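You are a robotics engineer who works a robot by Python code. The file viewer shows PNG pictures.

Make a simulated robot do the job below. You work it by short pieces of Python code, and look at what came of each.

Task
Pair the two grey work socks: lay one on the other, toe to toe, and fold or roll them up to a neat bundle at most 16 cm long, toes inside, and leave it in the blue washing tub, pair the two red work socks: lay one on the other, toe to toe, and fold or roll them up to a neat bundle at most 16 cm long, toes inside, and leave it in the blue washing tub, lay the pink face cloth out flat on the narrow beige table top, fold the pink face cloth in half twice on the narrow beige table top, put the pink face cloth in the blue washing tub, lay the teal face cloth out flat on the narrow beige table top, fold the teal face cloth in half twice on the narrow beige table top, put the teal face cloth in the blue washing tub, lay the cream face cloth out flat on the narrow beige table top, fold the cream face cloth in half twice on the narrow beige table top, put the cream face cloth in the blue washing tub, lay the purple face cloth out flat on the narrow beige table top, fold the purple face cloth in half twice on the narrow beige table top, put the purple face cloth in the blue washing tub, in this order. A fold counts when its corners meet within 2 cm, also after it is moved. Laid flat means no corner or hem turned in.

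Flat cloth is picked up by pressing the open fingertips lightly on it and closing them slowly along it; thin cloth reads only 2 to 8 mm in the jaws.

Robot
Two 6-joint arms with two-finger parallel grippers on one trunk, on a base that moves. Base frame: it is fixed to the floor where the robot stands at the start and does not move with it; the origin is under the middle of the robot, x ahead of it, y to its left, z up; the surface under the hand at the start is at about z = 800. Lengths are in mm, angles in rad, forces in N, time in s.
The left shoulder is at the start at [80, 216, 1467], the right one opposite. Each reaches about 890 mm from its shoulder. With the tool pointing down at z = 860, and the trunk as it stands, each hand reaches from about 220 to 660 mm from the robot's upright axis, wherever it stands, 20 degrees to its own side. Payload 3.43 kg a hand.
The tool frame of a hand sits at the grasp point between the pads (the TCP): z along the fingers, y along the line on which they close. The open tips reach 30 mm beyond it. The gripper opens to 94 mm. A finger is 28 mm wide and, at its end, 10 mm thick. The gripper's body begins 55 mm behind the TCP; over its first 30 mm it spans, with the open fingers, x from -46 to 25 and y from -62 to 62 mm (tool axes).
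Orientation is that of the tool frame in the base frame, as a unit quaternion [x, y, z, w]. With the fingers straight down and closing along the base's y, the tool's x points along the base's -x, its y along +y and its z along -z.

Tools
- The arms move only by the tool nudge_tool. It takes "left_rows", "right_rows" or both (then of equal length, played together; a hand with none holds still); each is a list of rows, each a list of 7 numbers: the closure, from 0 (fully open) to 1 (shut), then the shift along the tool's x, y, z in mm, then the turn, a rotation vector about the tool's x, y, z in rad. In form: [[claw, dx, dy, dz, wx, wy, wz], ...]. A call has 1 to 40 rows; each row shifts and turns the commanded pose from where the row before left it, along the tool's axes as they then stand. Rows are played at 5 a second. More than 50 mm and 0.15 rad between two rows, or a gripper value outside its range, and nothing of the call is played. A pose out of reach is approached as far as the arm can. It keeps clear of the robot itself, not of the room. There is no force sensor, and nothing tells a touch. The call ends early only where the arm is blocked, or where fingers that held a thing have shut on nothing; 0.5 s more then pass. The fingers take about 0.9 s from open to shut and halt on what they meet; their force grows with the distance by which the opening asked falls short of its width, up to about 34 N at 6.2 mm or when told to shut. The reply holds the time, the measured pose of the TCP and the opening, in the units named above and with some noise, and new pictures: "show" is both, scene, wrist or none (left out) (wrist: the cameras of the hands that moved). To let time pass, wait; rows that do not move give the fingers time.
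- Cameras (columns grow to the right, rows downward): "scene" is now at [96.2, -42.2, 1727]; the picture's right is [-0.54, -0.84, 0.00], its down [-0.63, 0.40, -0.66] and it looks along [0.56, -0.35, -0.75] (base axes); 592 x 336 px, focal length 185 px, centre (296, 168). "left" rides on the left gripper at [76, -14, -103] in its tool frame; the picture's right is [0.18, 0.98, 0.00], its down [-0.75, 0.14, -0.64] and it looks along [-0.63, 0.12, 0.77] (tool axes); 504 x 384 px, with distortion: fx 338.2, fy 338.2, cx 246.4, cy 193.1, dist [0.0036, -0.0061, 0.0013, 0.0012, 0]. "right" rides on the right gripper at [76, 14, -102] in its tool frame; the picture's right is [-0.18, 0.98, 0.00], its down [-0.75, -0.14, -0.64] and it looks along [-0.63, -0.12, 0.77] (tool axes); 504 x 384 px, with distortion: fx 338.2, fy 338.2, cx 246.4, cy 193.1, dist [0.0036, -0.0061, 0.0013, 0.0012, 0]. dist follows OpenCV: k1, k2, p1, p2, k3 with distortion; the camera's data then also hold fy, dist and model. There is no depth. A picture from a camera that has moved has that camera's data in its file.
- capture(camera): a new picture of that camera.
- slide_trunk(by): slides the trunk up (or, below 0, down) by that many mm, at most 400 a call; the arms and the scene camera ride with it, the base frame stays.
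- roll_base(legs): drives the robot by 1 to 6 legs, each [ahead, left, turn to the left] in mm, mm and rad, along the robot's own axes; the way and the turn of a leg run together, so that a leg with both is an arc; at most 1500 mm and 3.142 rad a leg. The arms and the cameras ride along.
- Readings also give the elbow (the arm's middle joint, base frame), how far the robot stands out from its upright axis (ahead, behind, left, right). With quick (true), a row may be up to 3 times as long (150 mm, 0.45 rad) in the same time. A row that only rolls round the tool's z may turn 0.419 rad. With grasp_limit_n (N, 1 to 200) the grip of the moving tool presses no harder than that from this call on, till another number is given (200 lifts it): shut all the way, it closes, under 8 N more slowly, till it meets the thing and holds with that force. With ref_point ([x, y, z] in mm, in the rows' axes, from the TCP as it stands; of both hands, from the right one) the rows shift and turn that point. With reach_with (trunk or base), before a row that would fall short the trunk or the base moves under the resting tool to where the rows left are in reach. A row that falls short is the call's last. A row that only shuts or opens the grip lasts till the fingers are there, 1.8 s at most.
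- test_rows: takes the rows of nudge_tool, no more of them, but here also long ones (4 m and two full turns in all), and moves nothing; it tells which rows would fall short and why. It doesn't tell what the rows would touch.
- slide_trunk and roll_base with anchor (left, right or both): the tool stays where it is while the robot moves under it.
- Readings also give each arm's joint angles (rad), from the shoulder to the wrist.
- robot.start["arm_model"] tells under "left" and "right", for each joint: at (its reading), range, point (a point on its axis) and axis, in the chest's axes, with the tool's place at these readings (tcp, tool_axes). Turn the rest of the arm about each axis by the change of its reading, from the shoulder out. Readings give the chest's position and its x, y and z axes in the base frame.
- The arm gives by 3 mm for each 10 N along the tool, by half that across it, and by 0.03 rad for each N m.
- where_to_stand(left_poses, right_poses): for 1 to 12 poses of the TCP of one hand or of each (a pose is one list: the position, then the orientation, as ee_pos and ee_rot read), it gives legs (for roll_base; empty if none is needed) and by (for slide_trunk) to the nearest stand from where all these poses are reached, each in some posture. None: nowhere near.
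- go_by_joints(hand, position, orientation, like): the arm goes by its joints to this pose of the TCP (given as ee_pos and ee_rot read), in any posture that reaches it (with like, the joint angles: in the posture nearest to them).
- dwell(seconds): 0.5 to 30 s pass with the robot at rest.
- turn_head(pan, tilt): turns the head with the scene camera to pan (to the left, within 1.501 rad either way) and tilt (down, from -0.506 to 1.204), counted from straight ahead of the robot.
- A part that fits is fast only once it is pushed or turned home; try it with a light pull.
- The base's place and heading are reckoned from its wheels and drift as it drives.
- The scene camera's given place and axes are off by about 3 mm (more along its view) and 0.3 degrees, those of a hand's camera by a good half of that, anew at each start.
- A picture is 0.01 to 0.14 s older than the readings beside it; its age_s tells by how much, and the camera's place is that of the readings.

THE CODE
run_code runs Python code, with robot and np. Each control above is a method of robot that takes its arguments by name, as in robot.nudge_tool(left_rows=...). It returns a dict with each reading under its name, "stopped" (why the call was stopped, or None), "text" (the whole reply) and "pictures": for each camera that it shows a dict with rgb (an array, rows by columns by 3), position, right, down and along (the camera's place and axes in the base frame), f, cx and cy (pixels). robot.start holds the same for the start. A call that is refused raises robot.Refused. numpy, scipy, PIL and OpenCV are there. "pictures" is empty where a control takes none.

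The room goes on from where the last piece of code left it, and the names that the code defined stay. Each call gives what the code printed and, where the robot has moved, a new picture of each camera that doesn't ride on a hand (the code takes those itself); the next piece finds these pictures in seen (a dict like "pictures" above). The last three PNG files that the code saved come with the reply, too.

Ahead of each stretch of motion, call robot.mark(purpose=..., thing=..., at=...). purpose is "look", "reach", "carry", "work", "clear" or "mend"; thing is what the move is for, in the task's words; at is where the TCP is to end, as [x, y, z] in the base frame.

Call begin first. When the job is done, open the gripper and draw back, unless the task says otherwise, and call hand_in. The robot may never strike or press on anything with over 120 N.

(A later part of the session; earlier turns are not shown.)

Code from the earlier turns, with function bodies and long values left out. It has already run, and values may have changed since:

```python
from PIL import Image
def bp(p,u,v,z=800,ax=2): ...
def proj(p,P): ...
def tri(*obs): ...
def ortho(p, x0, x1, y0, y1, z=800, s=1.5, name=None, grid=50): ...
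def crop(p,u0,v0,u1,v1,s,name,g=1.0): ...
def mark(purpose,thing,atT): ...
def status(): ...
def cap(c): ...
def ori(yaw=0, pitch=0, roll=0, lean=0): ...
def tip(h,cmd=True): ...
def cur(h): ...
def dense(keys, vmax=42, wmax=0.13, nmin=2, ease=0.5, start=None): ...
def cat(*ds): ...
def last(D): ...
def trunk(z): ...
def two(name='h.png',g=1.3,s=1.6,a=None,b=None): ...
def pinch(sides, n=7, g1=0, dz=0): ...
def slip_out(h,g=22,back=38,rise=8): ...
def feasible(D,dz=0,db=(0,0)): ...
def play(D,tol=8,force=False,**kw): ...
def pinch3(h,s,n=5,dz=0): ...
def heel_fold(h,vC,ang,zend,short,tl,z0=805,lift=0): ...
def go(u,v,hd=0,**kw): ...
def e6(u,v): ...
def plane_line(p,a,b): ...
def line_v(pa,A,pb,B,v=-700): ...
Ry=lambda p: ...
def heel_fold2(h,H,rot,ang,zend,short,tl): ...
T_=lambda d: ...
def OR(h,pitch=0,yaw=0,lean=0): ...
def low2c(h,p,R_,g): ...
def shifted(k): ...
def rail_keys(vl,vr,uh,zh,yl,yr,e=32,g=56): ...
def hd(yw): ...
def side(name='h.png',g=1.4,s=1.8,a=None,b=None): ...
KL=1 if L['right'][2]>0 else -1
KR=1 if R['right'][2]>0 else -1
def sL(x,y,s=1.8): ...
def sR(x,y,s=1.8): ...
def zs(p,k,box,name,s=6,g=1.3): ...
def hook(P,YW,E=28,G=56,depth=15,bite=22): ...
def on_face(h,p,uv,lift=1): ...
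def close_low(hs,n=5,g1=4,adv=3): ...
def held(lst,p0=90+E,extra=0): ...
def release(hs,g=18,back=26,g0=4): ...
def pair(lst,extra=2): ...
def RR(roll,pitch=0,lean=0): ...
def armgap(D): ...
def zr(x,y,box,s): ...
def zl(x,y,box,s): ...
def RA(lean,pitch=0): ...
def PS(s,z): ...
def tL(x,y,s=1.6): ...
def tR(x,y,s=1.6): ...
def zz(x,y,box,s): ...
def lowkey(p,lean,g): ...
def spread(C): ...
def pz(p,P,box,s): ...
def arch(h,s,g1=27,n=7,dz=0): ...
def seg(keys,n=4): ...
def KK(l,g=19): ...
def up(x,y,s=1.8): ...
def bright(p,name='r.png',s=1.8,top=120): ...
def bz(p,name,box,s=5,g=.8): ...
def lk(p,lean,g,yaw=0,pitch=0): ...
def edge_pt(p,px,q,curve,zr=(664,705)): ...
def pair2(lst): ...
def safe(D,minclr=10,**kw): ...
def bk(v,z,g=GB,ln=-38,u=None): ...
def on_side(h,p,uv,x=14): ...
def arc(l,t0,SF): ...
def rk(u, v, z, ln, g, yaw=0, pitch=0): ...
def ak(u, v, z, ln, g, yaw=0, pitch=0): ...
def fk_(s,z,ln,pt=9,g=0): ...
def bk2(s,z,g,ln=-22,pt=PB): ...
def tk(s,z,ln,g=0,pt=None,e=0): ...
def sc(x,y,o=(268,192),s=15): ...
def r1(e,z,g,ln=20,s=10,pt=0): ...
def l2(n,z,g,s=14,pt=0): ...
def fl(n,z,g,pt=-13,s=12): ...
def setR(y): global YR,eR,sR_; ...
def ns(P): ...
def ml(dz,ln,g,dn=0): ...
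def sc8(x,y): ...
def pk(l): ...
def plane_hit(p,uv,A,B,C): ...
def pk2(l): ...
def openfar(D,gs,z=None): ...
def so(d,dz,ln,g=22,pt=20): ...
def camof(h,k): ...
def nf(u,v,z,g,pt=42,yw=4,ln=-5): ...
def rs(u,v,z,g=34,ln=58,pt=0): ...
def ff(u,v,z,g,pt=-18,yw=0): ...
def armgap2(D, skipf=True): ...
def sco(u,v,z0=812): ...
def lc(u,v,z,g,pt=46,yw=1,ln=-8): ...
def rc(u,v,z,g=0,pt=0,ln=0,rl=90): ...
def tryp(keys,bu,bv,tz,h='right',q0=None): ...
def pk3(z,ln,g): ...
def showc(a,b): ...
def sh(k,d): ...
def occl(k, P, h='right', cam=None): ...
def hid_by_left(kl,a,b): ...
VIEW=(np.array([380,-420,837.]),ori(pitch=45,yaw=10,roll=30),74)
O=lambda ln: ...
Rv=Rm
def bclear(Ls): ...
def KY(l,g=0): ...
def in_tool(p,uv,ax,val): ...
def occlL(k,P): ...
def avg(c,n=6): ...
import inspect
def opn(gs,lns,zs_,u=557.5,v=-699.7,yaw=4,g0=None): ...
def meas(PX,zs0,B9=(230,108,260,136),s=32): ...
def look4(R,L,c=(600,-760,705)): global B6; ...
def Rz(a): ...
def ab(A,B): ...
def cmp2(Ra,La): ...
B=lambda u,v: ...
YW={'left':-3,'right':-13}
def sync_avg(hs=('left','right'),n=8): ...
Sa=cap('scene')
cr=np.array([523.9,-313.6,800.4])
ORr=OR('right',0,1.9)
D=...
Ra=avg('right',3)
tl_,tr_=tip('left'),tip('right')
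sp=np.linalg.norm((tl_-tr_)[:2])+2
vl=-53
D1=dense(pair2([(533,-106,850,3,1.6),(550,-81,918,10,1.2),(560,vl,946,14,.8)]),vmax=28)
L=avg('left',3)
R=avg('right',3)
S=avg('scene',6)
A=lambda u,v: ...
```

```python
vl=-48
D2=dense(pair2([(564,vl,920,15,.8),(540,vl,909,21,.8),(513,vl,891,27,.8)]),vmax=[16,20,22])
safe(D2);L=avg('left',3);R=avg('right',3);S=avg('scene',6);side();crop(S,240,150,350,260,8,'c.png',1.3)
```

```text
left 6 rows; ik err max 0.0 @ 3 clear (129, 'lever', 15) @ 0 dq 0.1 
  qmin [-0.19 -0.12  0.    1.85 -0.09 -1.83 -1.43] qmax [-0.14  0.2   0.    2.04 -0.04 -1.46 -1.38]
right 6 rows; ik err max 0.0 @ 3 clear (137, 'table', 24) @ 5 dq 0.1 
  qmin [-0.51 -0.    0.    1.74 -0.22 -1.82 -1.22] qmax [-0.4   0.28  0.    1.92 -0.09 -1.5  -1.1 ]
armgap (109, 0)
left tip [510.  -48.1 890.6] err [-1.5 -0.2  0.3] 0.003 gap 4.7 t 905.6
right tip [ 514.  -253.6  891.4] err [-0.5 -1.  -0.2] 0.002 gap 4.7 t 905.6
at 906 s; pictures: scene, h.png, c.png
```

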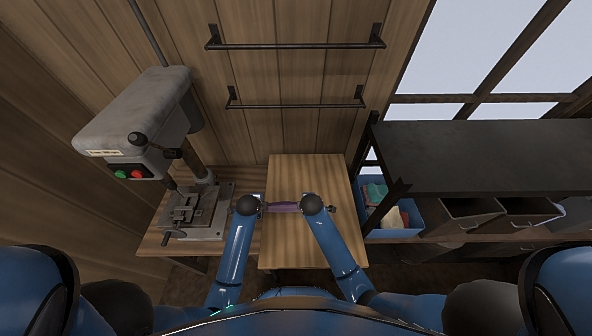

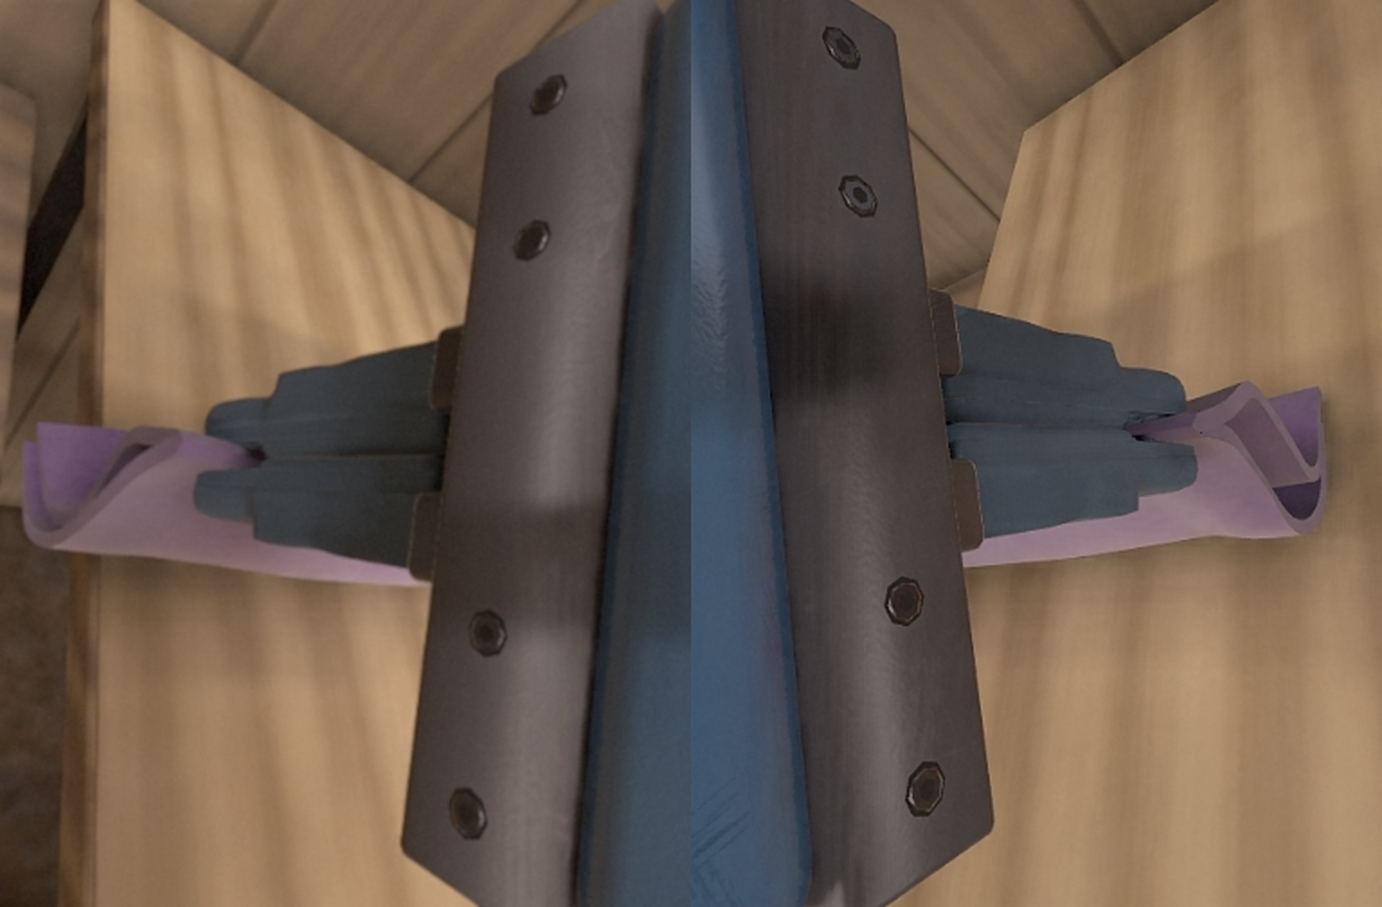

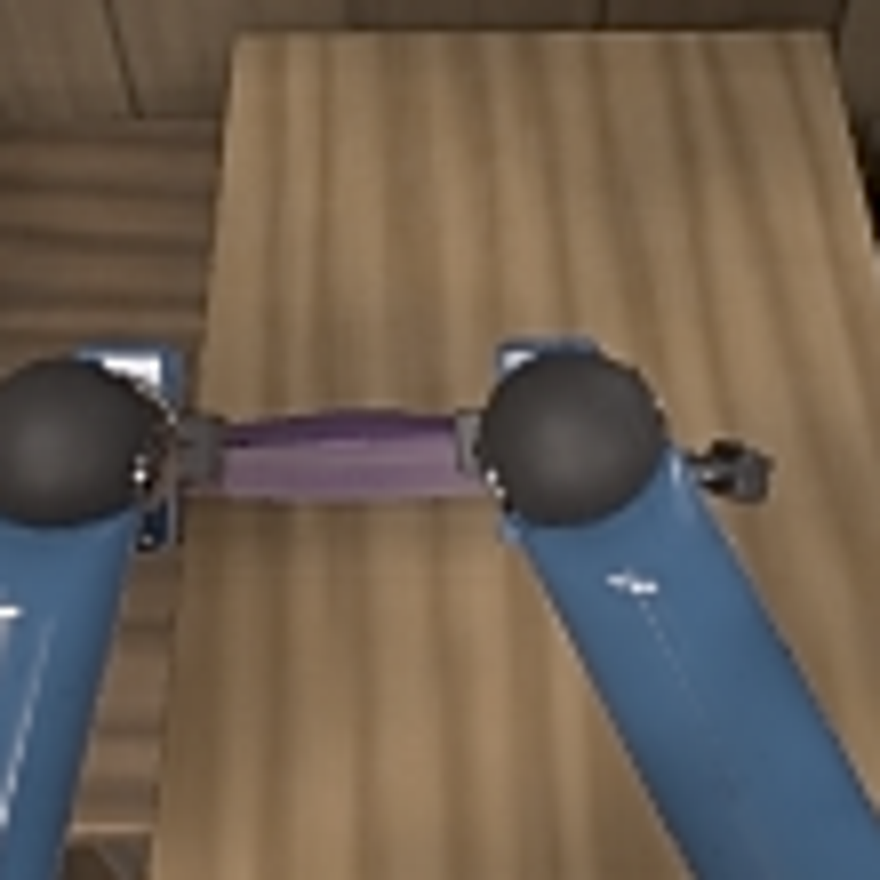

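```python
for z in (799,803,807): print(z,'botL',bp(L,*sL(23,441),z).round(1),'topL',bp(L,*sL(38,422),z).round(1),'topR',bp(R,*sR(1319,386),z).round(1))
print('table edge',[bp(L,*sL(*q),800).round(1) for q in((107,20),(103,300),(99,620),(98,850))])
zs(R,KR,(280,190,384,320),'z.png',8,1.3)
D2=dense(pair2([(493,vl,875,31,.8),(469,vl,853,35,.8),(434,vl,825,41,.8),(416,vl,814,42,.8)]),vmax=[20,26,24,14])
safe(D2);L=avg('left',3);R=avg('right',3);S=avg('scene',6);side()
Image.fromarray(np.hstack([ortho(L,380,600,-180,0,808,3),ortho(R,380,600,-330,-150,808,3)])).save('o2.png')
```

```text
799 botL [559.5 -18.5 799. ] topL [568.6 -22.8 799. ] topR [ 583.5 -269.9  799. ]
803 botL [557.1 -17.6 803. ] topL [566.  -21.8 803. ] topR [ 580.7 -271.1  803. ]
807 botL [554.7 -16.7 807. ] topL [563.4 -20.8 807. ] topR [ 578.  -272.3  807. ]
table edge [array([857.6, -39.7, 800. ]), array([636.9, -43.9, 800. ]), array([496.7, -46.6, 800. ]), array([430.7, -48.3, 800. ])]
left 8 rows; ik err max 0.0 @ 4 clear (33, 'table', 20) @ 7 dq 0.13 
  qmin [-0.35 -0.52  0.    1.99 -0.34 -1.41 -1.38] qmax [-0.19 -0.15  0.    2.06 -0.1  -0.8  -1.05]
right 8 rows; ik err max 0.0 @ 4 clear (34, 'table', 24) @ 7 dq 0.11 
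  qmin [-0.83 -0.34  0.    1.88 -0.59 -1.46 -1.08] qmax [-0.53 -0.03  0.    1.94 -0.24 -1.07 -0.59]
armgap (109, 0)
left tip [412.5 -47.8 813.6] err [-1.9  0.3  0.3] 0.006 gap 4.7 t 907.7
right tip [ 417.  -254.   814.6] err [-0.5 -1.4  0. ] 0.001 gap 4.7 t 907.7
at 908 s; pictures: scene, z.png, h.png, o2.png
```

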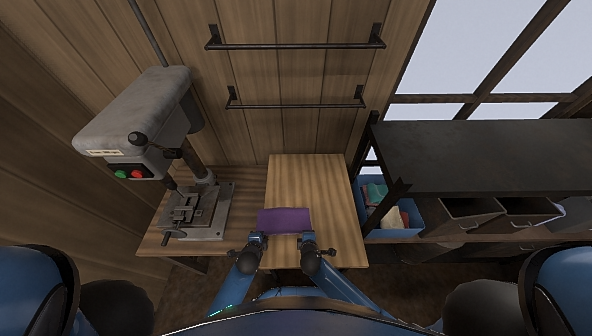

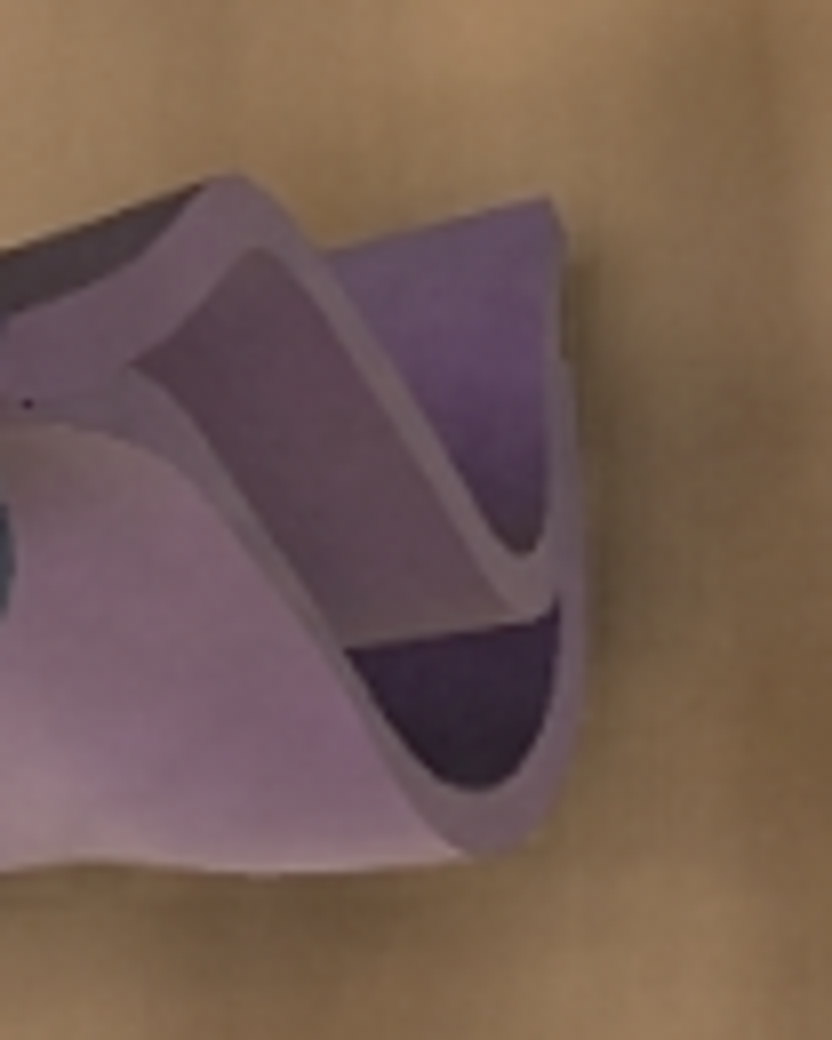

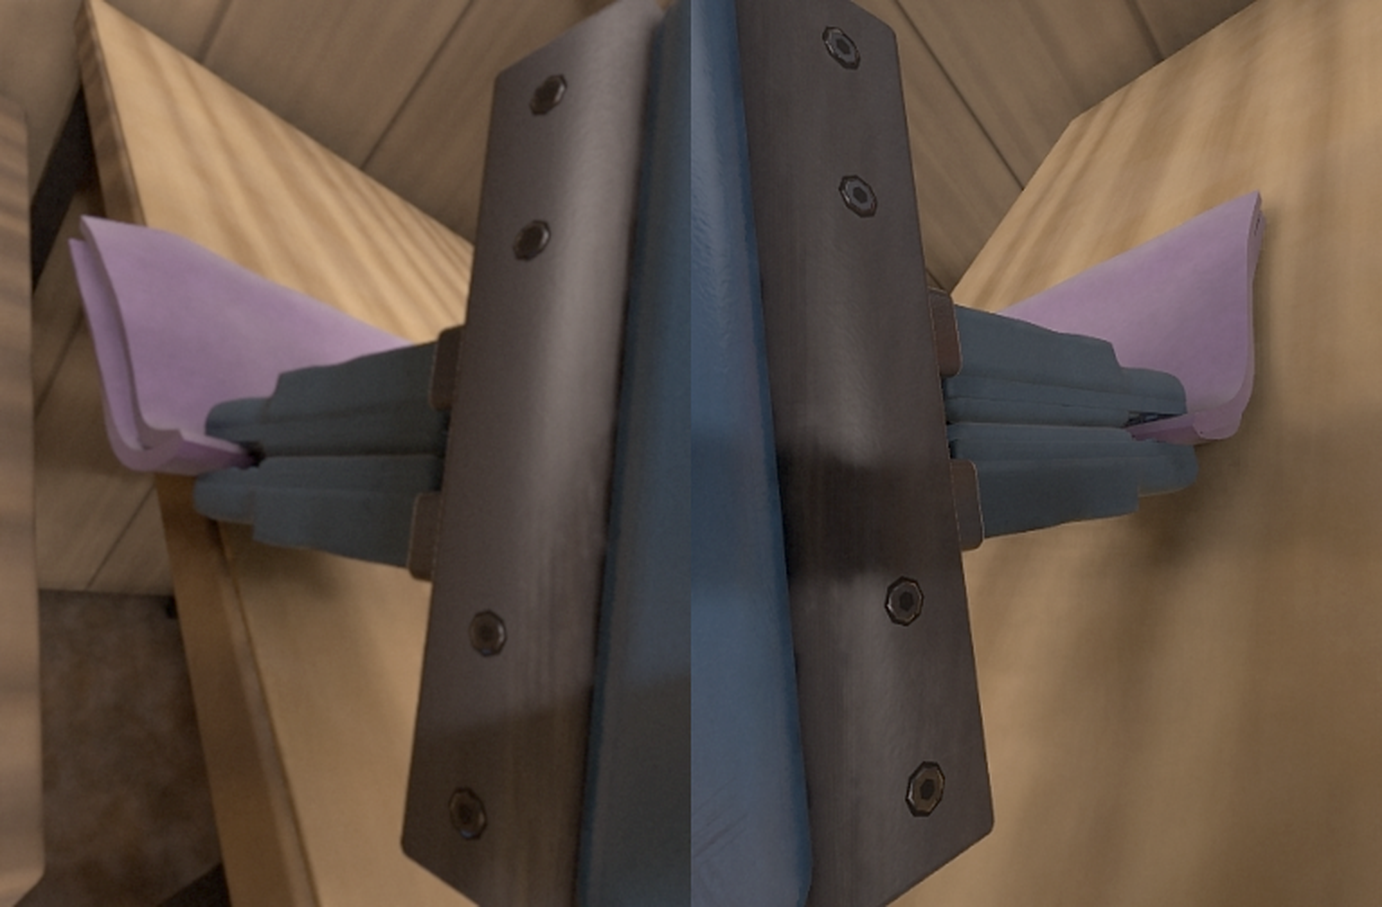

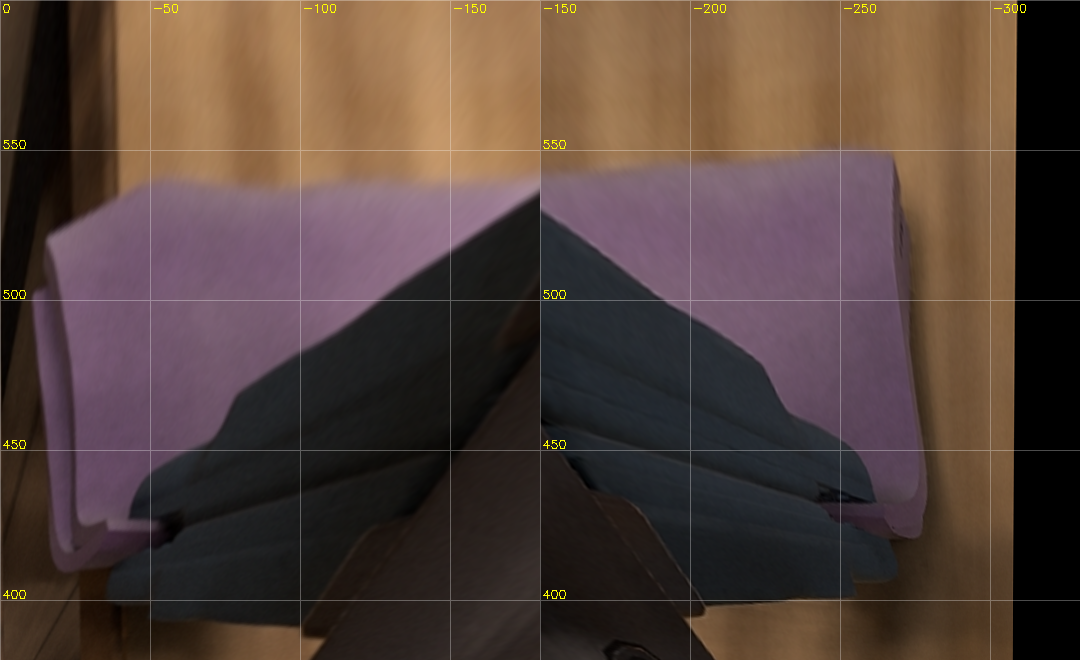

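```python
R=avg('right',10);L=avg('left',10);S=avg('scene',12)
zs(R,KR,(285,95,335,160),'z.png',15,1.2);zs(L,KL,(20,105,90,175),'z2.png',13,1.2)
Image.fromarray(np.hstack([ortho(S,490,570,-70,0,803,8,grid=10),ortho(S,490,570,-300,-230,806,8,grid=10)])).save('o.png')
print(R['position'].round(),L['position'].round());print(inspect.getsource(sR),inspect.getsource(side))
```

```text
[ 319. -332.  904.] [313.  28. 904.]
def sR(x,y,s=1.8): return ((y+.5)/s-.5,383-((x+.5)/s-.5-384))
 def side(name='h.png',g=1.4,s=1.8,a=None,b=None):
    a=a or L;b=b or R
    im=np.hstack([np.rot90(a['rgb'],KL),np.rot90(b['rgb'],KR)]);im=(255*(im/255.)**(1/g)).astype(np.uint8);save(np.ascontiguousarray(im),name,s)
at 908 s; pictures: z.png, z2.png, o.png
```

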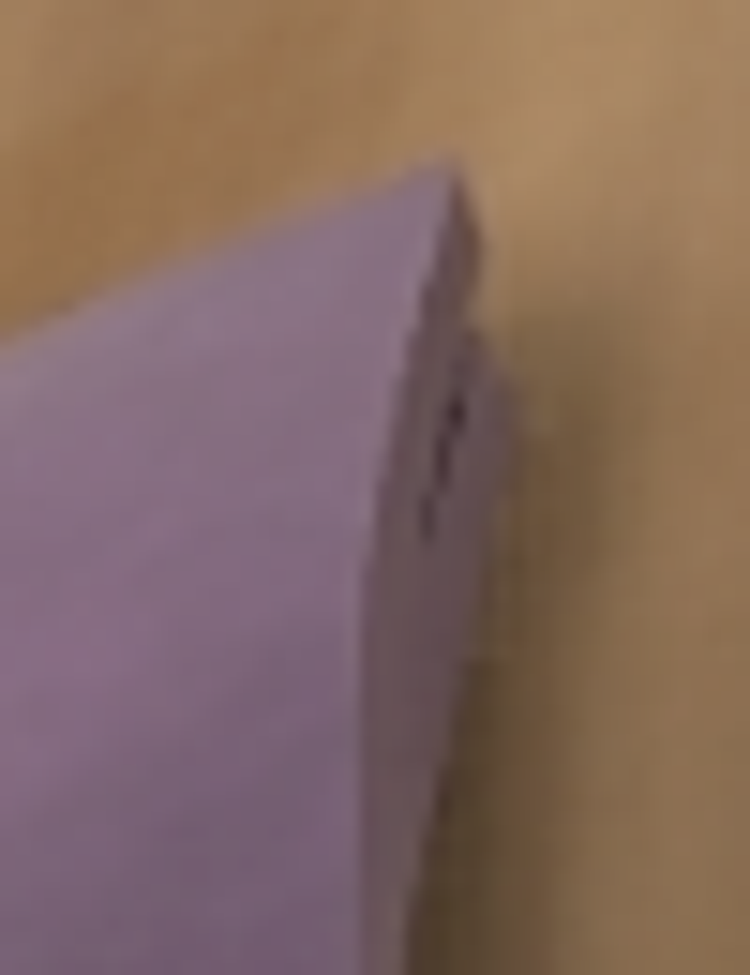

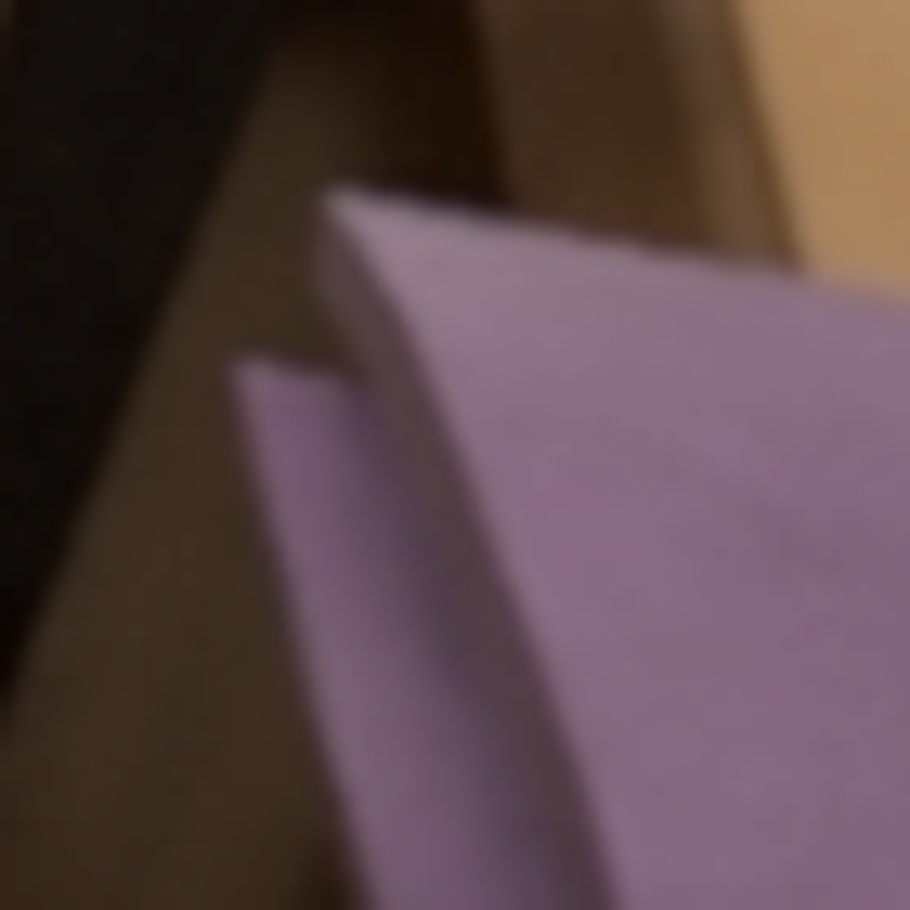

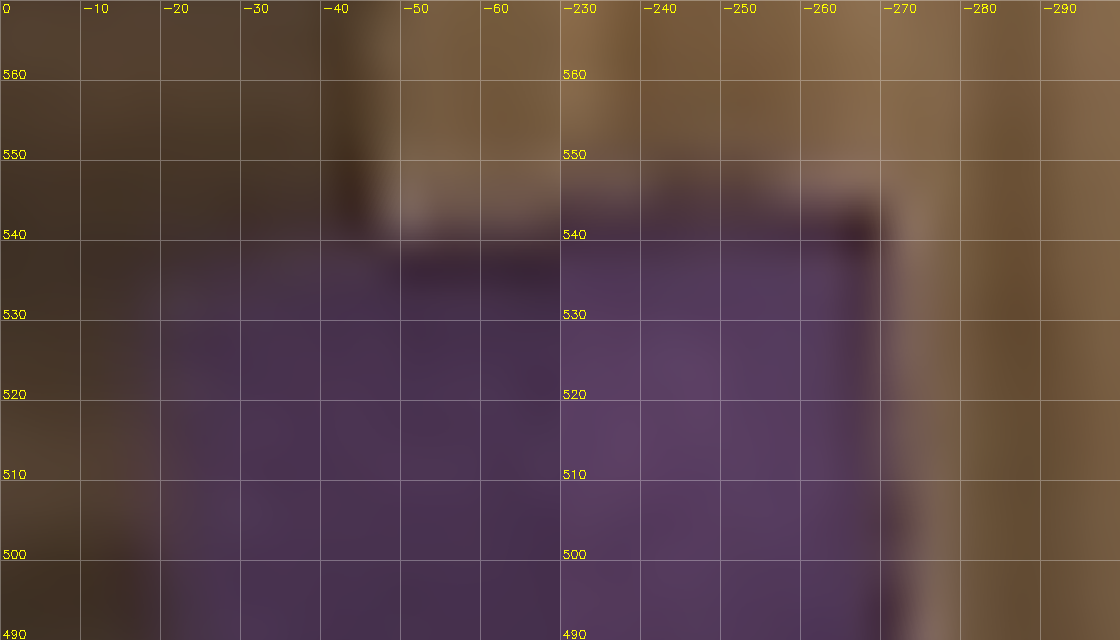

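```python
def zR(x,y,box,s): return sR((box[0]+(x+.5)/s)*1.8+384*1.8-.5,(box[1]+(y+.5)/s)*1.8-.5)
def zL(x,y,box,s): return sL((box[0]+(x+.5)/s)*1.8-.5,(box[1]+(y+.5)/s)*1.8-.5)
b=(285,95,335,160)
for nm,q in(('L2 top',(455,152)),('L2 bottom',(486,250)),('L1 top',(478,322)),('L1 bottom',(524,400))): print(nm,[bp(R,*zR(*q,b,15),z).round(1).tolist() for z in(800,802,804,806,808,810)])
b=(20,105,90,175)
for nm,q in(('L3 top',(328,186)),('L3 bottom',(312,280)),('L4 top',(235,355))): print(nm,[bp(L,*zL(*q,b,13),z).round(1).tolist() for z in(790,794,798,802,806)])
print('L3',tri((L,*zL(328,186,b,13)),(S,*proj(S,(534,-17,803))[0])))
```

```text
L2 top [[568.4, -262.1, 800.0], [563.5, -263.4, 802.0], [558.7, -264.8, 804.0], [553.9, -266.1, 806.0], [549.1, -267.4, 808.0], [544.3, -268.8, 810.0]]
L2 bottom [[556.4, -264.9, 800.0], [551.8, -266.2, 802.0], [547.2, -267.5, 804.0], [542.6, -268.8, 806.0], [538.1, -270.1, 808.0], [533.5, -271.4, 810.0]]
L1 top [[549.4, -265.3, 800.0], [545.0, -266.6, 802.0], [540.5, -267.9, 804.0], [536.1, -269.2, 806.0], [531.6, -270.4, 808.0], [527.2, -271.7, 810.0]]
L1 bottom [[540.0, -268.4, 800.0], [535.7, -269.6, 802.0], [531.5, -270.9, 804.0], [527.2, -272.1, 806.0], [523.0, -273.3, 808.0], [518.7, -274.5, 810.0]]
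L3 top [[560.6, -23.3, 790.0], [551.9, -21.5, 794.0], [543.1, -19.7, 798.0], [534.4, -17.9, 802.0], [525.7, -16.1, 806.0]]
L3 bottom [[549.2, -22.0, 790.0], [540.9, -20.2, 794.0], [532.5, -18.5, 798.0], [524.2, -16.7, 802.0], [515.9, -15.0, 806.0]]
L4 top [[537.9, -17.7, 790.0], [530.0, -16.1, 794.0], [522.0, -14.5, 798.0], [514.1, -12.9, 802.0], [506.2, -11.3, 806.0]]
L3 (array([534.04552399, -17.36107586, 802.42375213]), [array([ 0.7, -0.6]), array([0.1, 0. ])])
at 908 s; pictures: none, as the robot has not moved
```

```python
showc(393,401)
bz(Rv,'z2.png',(285,145,355,215),13,g=1.3)
```

```text
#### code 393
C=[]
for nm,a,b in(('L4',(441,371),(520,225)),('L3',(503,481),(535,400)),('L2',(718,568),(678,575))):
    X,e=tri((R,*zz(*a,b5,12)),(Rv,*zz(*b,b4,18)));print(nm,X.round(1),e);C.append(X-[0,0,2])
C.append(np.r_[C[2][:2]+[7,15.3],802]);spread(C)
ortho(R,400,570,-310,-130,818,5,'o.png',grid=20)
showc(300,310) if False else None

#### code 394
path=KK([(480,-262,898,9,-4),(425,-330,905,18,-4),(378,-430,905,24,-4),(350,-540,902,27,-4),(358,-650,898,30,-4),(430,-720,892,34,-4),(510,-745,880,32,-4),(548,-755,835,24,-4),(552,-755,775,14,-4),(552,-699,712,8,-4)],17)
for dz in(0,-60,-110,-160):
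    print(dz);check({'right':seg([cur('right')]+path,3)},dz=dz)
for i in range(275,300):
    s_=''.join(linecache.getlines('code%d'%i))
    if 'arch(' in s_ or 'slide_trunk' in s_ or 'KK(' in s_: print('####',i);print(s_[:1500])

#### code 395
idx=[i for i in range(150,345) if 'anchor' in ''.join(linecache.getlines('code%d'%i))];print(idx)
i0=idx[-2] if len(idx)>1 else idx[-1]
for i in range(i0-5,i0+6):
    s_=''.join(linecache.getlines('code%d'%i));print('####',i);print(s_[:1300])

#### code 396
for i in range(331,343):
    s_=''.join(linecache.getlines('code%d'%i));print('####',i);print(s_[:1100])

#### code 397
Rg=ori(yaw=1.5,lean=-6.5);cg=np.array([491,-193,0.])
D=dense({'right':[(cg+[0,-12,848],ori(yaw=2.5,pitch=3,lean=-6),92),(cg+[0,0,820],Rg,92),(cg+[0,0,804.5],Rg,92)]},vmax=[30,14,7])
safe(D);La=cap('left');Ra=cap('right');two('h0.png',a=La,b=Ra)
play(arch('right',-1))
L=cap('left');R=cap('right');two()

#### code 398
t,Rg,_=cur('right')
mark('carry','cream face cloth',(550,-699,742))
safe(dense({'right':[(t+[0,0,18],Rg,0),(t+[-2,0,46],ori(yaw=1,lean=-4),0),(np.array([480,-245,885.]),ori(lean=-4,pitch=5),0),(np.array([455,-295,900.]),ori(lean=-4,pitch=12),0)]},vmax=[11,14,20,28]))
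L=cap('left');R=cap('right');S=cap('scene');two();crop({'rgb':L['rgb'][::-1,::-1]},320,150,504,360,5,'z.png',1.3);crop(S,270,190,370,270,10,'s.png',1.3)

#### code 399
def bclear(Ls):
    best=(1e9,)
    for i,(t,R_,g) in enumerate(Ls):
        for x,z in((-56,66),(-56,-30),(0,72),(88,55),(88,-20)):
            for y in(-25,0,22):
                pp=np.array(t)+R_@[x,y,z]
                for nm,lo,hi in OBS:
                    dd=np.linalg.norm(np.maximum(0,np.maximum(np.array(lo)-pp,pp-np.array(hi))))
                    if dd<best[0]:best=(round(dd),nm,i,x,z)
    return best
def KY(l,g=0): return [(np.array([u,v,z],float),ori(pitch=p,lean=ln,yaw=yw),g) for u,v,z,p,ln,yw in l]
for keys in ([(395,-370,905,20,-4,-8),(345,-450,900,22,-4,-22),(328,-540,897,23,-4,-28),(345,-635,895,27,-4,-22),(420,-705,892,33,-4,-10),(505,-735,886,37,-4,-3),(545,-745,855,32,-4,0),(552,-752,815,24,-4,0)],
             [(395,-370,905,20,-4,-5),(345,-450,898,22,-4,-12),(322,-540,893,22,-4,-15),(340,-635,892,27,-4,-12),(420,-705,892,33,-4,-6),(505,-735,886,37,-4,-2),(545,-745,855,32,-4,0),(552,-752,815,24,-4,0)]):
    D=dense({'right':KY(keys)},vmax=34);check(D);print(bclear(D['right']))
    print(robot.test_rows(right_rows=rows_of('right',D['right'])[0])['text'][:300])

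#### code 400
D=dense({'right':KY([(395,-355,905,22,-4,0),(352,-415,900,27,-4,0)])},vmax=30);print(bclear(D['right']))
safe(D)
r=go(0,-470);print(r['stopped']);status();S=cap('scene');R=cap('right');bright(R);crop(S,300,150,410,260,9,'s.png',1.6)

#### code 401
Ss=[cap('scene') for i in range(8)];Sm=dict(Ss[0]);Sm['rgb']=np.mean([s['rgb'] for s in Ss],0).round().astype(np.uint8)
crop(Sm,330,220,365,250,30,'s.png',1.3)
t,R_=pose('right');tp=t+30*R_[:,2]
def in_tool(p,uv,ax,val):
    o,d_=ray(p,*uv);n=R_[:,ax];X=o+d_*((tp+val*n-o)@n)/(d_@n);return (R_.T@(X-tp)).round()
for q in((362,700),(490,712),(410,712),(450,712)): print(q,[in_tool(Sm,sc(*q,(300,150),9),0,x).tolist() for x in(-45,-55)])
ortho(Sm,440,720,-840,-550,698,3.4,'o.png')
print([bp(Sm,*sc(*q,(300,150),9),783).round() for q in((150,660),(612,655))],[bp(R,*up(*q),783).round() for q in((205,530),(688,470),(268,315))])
at 908 s; pictures: z2.png
```

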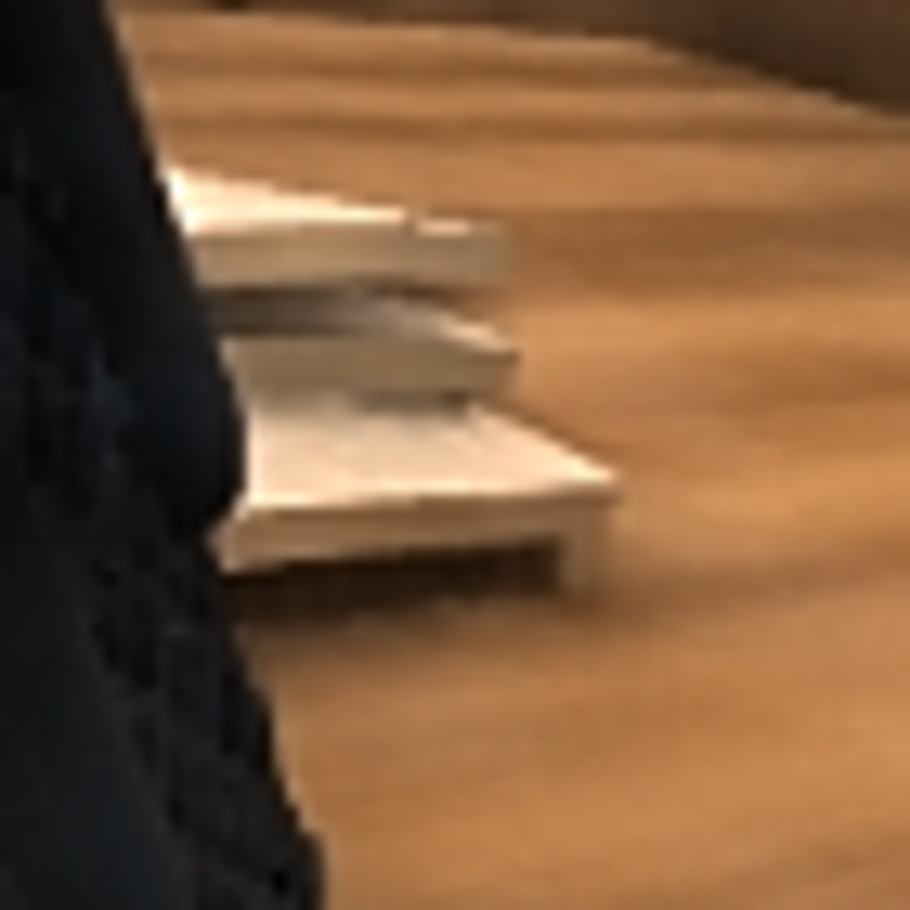

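```python
D=release(YW,g=22,back=30,g0=6)
YF=2.;PT=20;UB=491;GB=72
pre=bk(4,806,72)
D=cat(D,dense({'left':[((400,-22,868),ori(pitch=36,roll=-60,lean=-12),38),((452,0,860),ori(pitch=25,roll=-20,lean=-30),60),pre],'right':[((380,-290,856),ori(pitch=40,roll=70),36),((378,-365,846),ori(pitch=43,roll=48,yaw=5),56),VIEW]},start=last(D),vmax=38,wmax=.14))
mark('clear','purple face cloth',(360,-425,858))
safe(D)
L=avg('left',6);R=avg('right',8);S=avg('scene',10);two();ortho(S,370,590,-320,20,808,3.2,'o.png');bz(R,'z2.png',(260,120,400,240),7,g=1.1)
```

```text
left 21 rows; ik err max 0.0 @ 0 clear (36, 'table', 20) @ 0 dq 0.15 
  qmin [-0.42 -0.61  0.    1.71 -0.38 -1.49 -1.12] qmax [ 0.38 -0.1   0.    2.22  0.72 -0.81 -0.2 ]
right 21 rows; ik err max 0.0 @ 5 clear (37, 'table', 30) @ 0 dq 0.26 
  qmin [-0.91 -0.68  0.    1.88 -0.61 -1.2  -1.11] qmax [ 0.21 -0.33  0.    2.15  0.41 -0.69 -0.26]
armgap (109, 0)
left tip [490.1 -24.4 828.2] err [-1.7 -0.   0.1] 0.008 gap 72.7 t 912.8
right tip [ 379.1 -420.7  836.5] err [-1.  -0.6 -0.5] 0.003 gap 73.4 t 912.8
at 913 s; pictures: scene, h.png, o.png, z2.png
```

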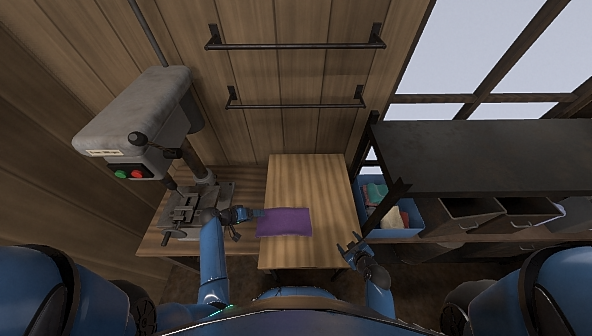

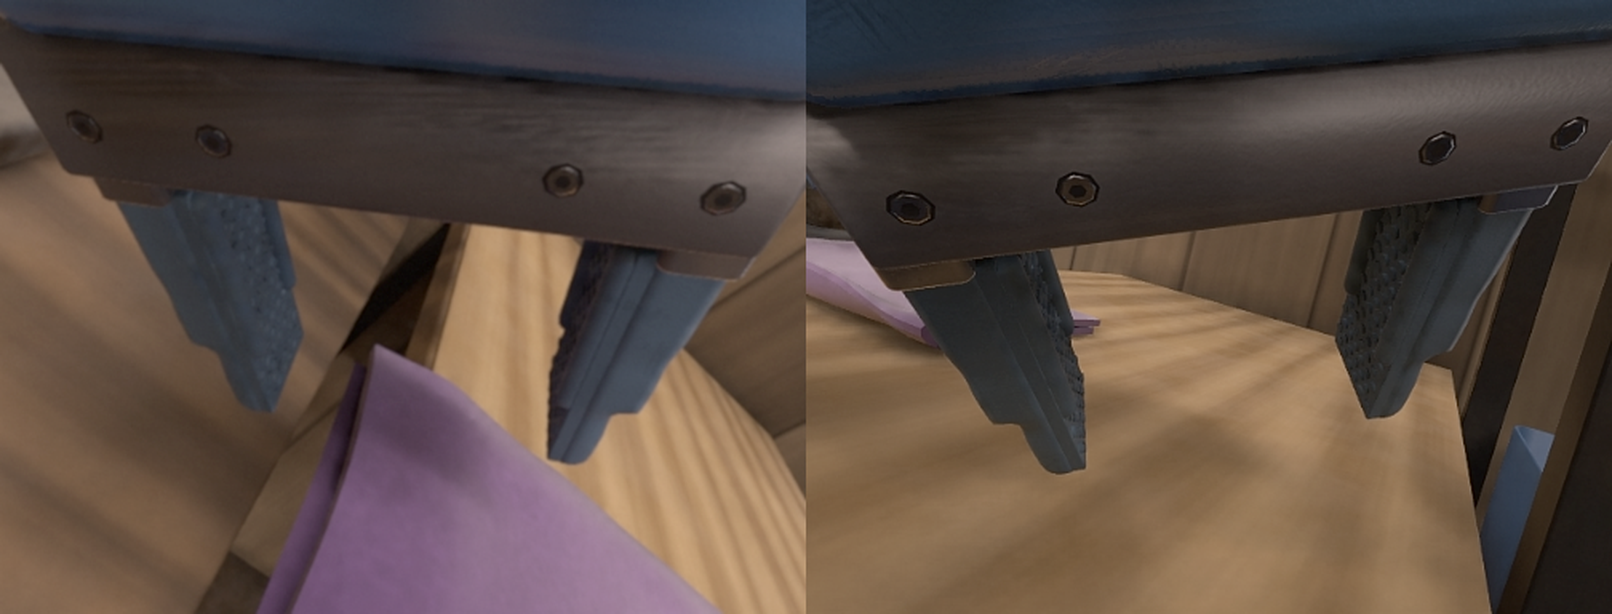

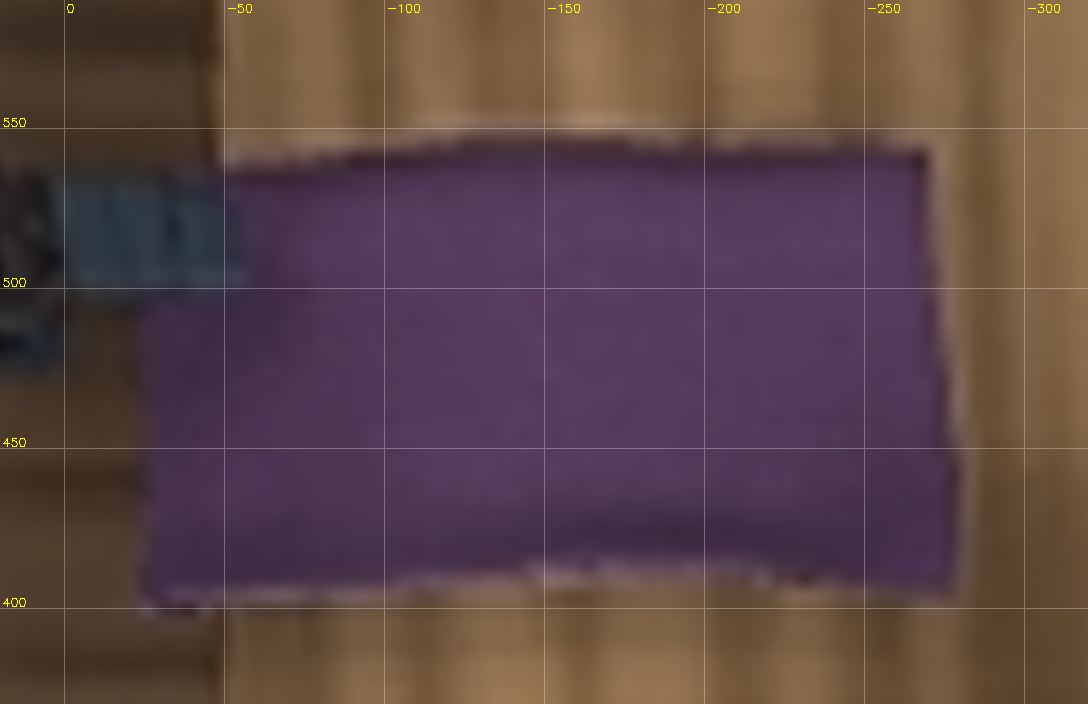

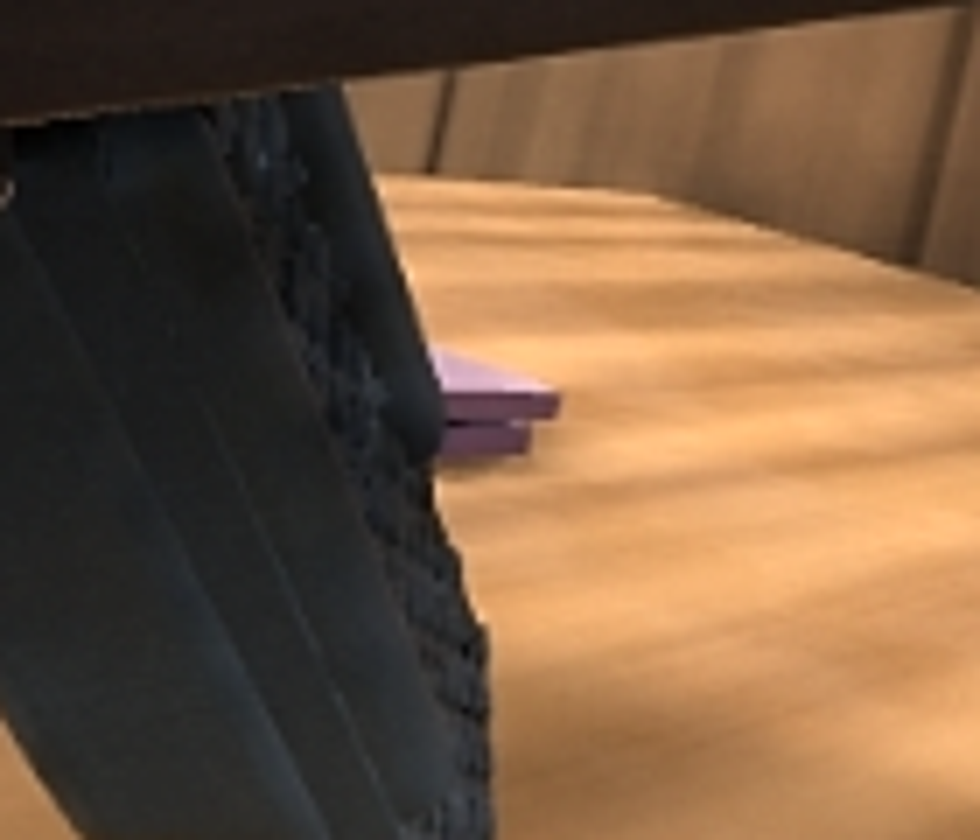

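```python
print('table edge',[bp(L,*tL(*q),800).round(1) for q in((467,228),(452,300),(439,368),(215,600))])
print('L3',tri((L,*tL(377,344)),(Lp3 if False else S,*proj(S,(534,-17,803))[0])) if False else [bp(L,*tL(377,344),z).round(1).tolist() for z in(798,802,806)])
print('L4',[bp(L,*tL(358,363),z).round(1).tolist() for z in(790,794,798)])
b2=(260,120,400,240)
print('L2',[bp(R,*zz(563,392,b2,7),z).round(1).tolist() for z in(808,810,812)],'L1 bottom',[bp(R,*zz(528,453,b2,7),z).round(1).tolist() for z in(800,801,802)])
print('L2 tri',tri((R,*zz(563,392,b2,7)),(S,*proj(S,(544,-271,808))[0])))
bz(L,'z.png',(220,90,340,190),8,g=.9);ortho(L,440,580,-100,20,800,6,'o.png',grid=10)
```

```text
table edge [array([711.9, -41.3, 800. ]), array([615. , -45.4, 800. ]), array([557.7, -48.4, 800. ]), array([431.7, -10.7, 800. ])]
L3 [[544.0, -19.6, 798.0], [538.2, -18.2, 802.0], [532.4, -16.8, 806.0]]
L4 [[537.4, -18.6, 790.0], [532.2, -17.3, 794.0], [526.9, -16.1, 798.0]]
L2 [[550.6, -263.6, 808.0], [541.8, -269.5, 810.0], [533.0, -275.4, 812.0]] L1 bottom [[538.8, -267.8, 800.0], [535.0, -270.4, 801.0], [531.2, -273.0, 802.0]]
L2 tri (array([ 542.2664789 , -270.21735128,  810.30837704]), [array([-0.8,  0.1]), array([-0.1,  0.1])])
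at 913 s; pictures: z.png, o.png
```

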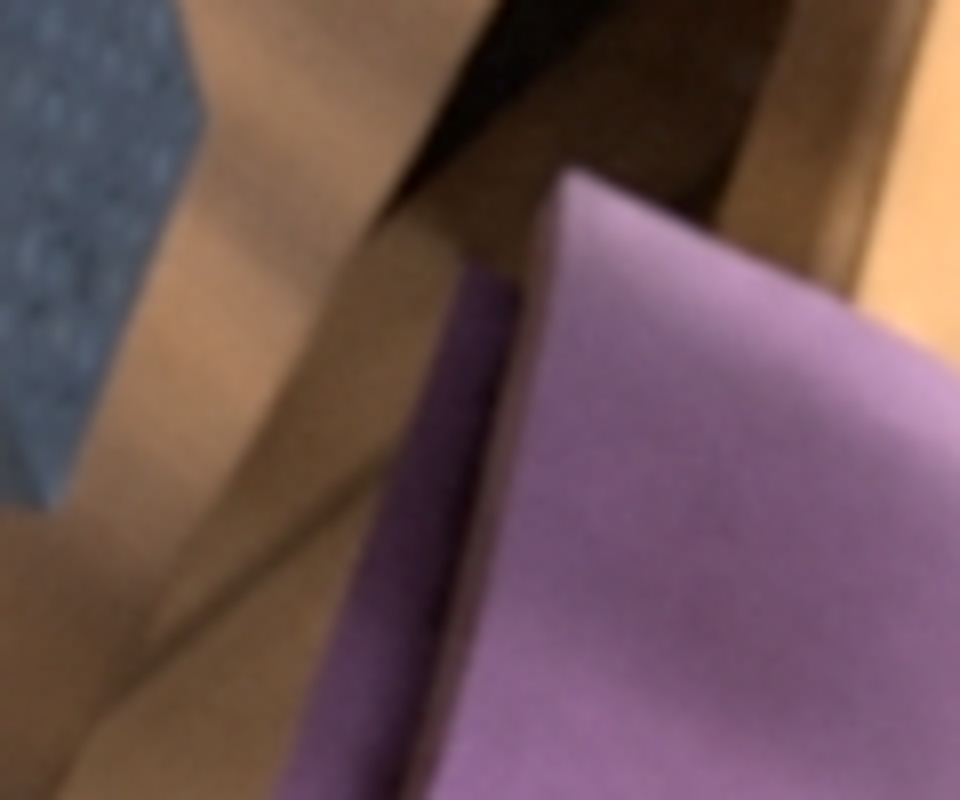

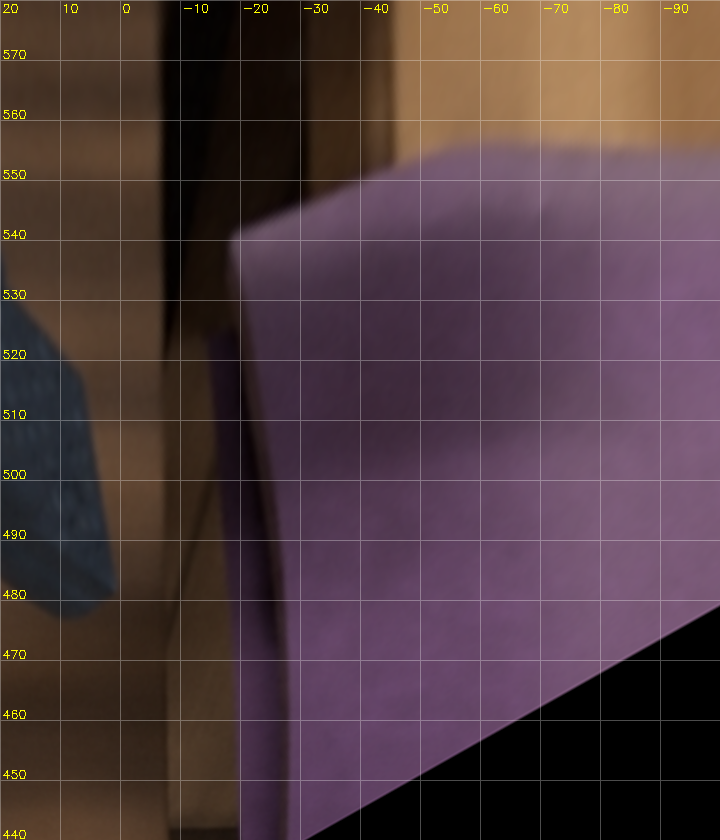

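```python
YF=2.4;UB=492
DL=dense({'left':[bk(-7,780,72),bk(-22,767,72),bk(-32.5,769,72),bk(-32.3,782,72),bk(-33.8,792,72),bk(-38.2,800.5,72),bk(-41.2,803.5,72)]},vmax=[20,14,10,10,9,8,6])
mark('reach','purple face cloth',(482,-56,850))
safe(DL);L=avg('left',6);R=cap('right');S=avg('scene',8);two();box=(130,60,400,260);bz(L,'z.png',box,4);ortho(S,380,580,-320,10,808,3,'o.png');
```

```text
left 10 rows; ik err max 0.0 @ 9 clear (46, 'drilltab', 17) @ 2 dq 0.05 
  qmin [ 0.18 -0.13  0.    1.6   0.69 -1.41 -0.23] qmax [ 0.31 -0.1   0.    1.73  0.72 -1.28 -0.09]
armgap (296, 9)
left tip [491.4 -69.6 825.4] err [-1.8 -0.1 -0.3] 0.005 gap 72.7 t 915.1
at 915 s; pictures: scene, h.png, z.png, o.png
```

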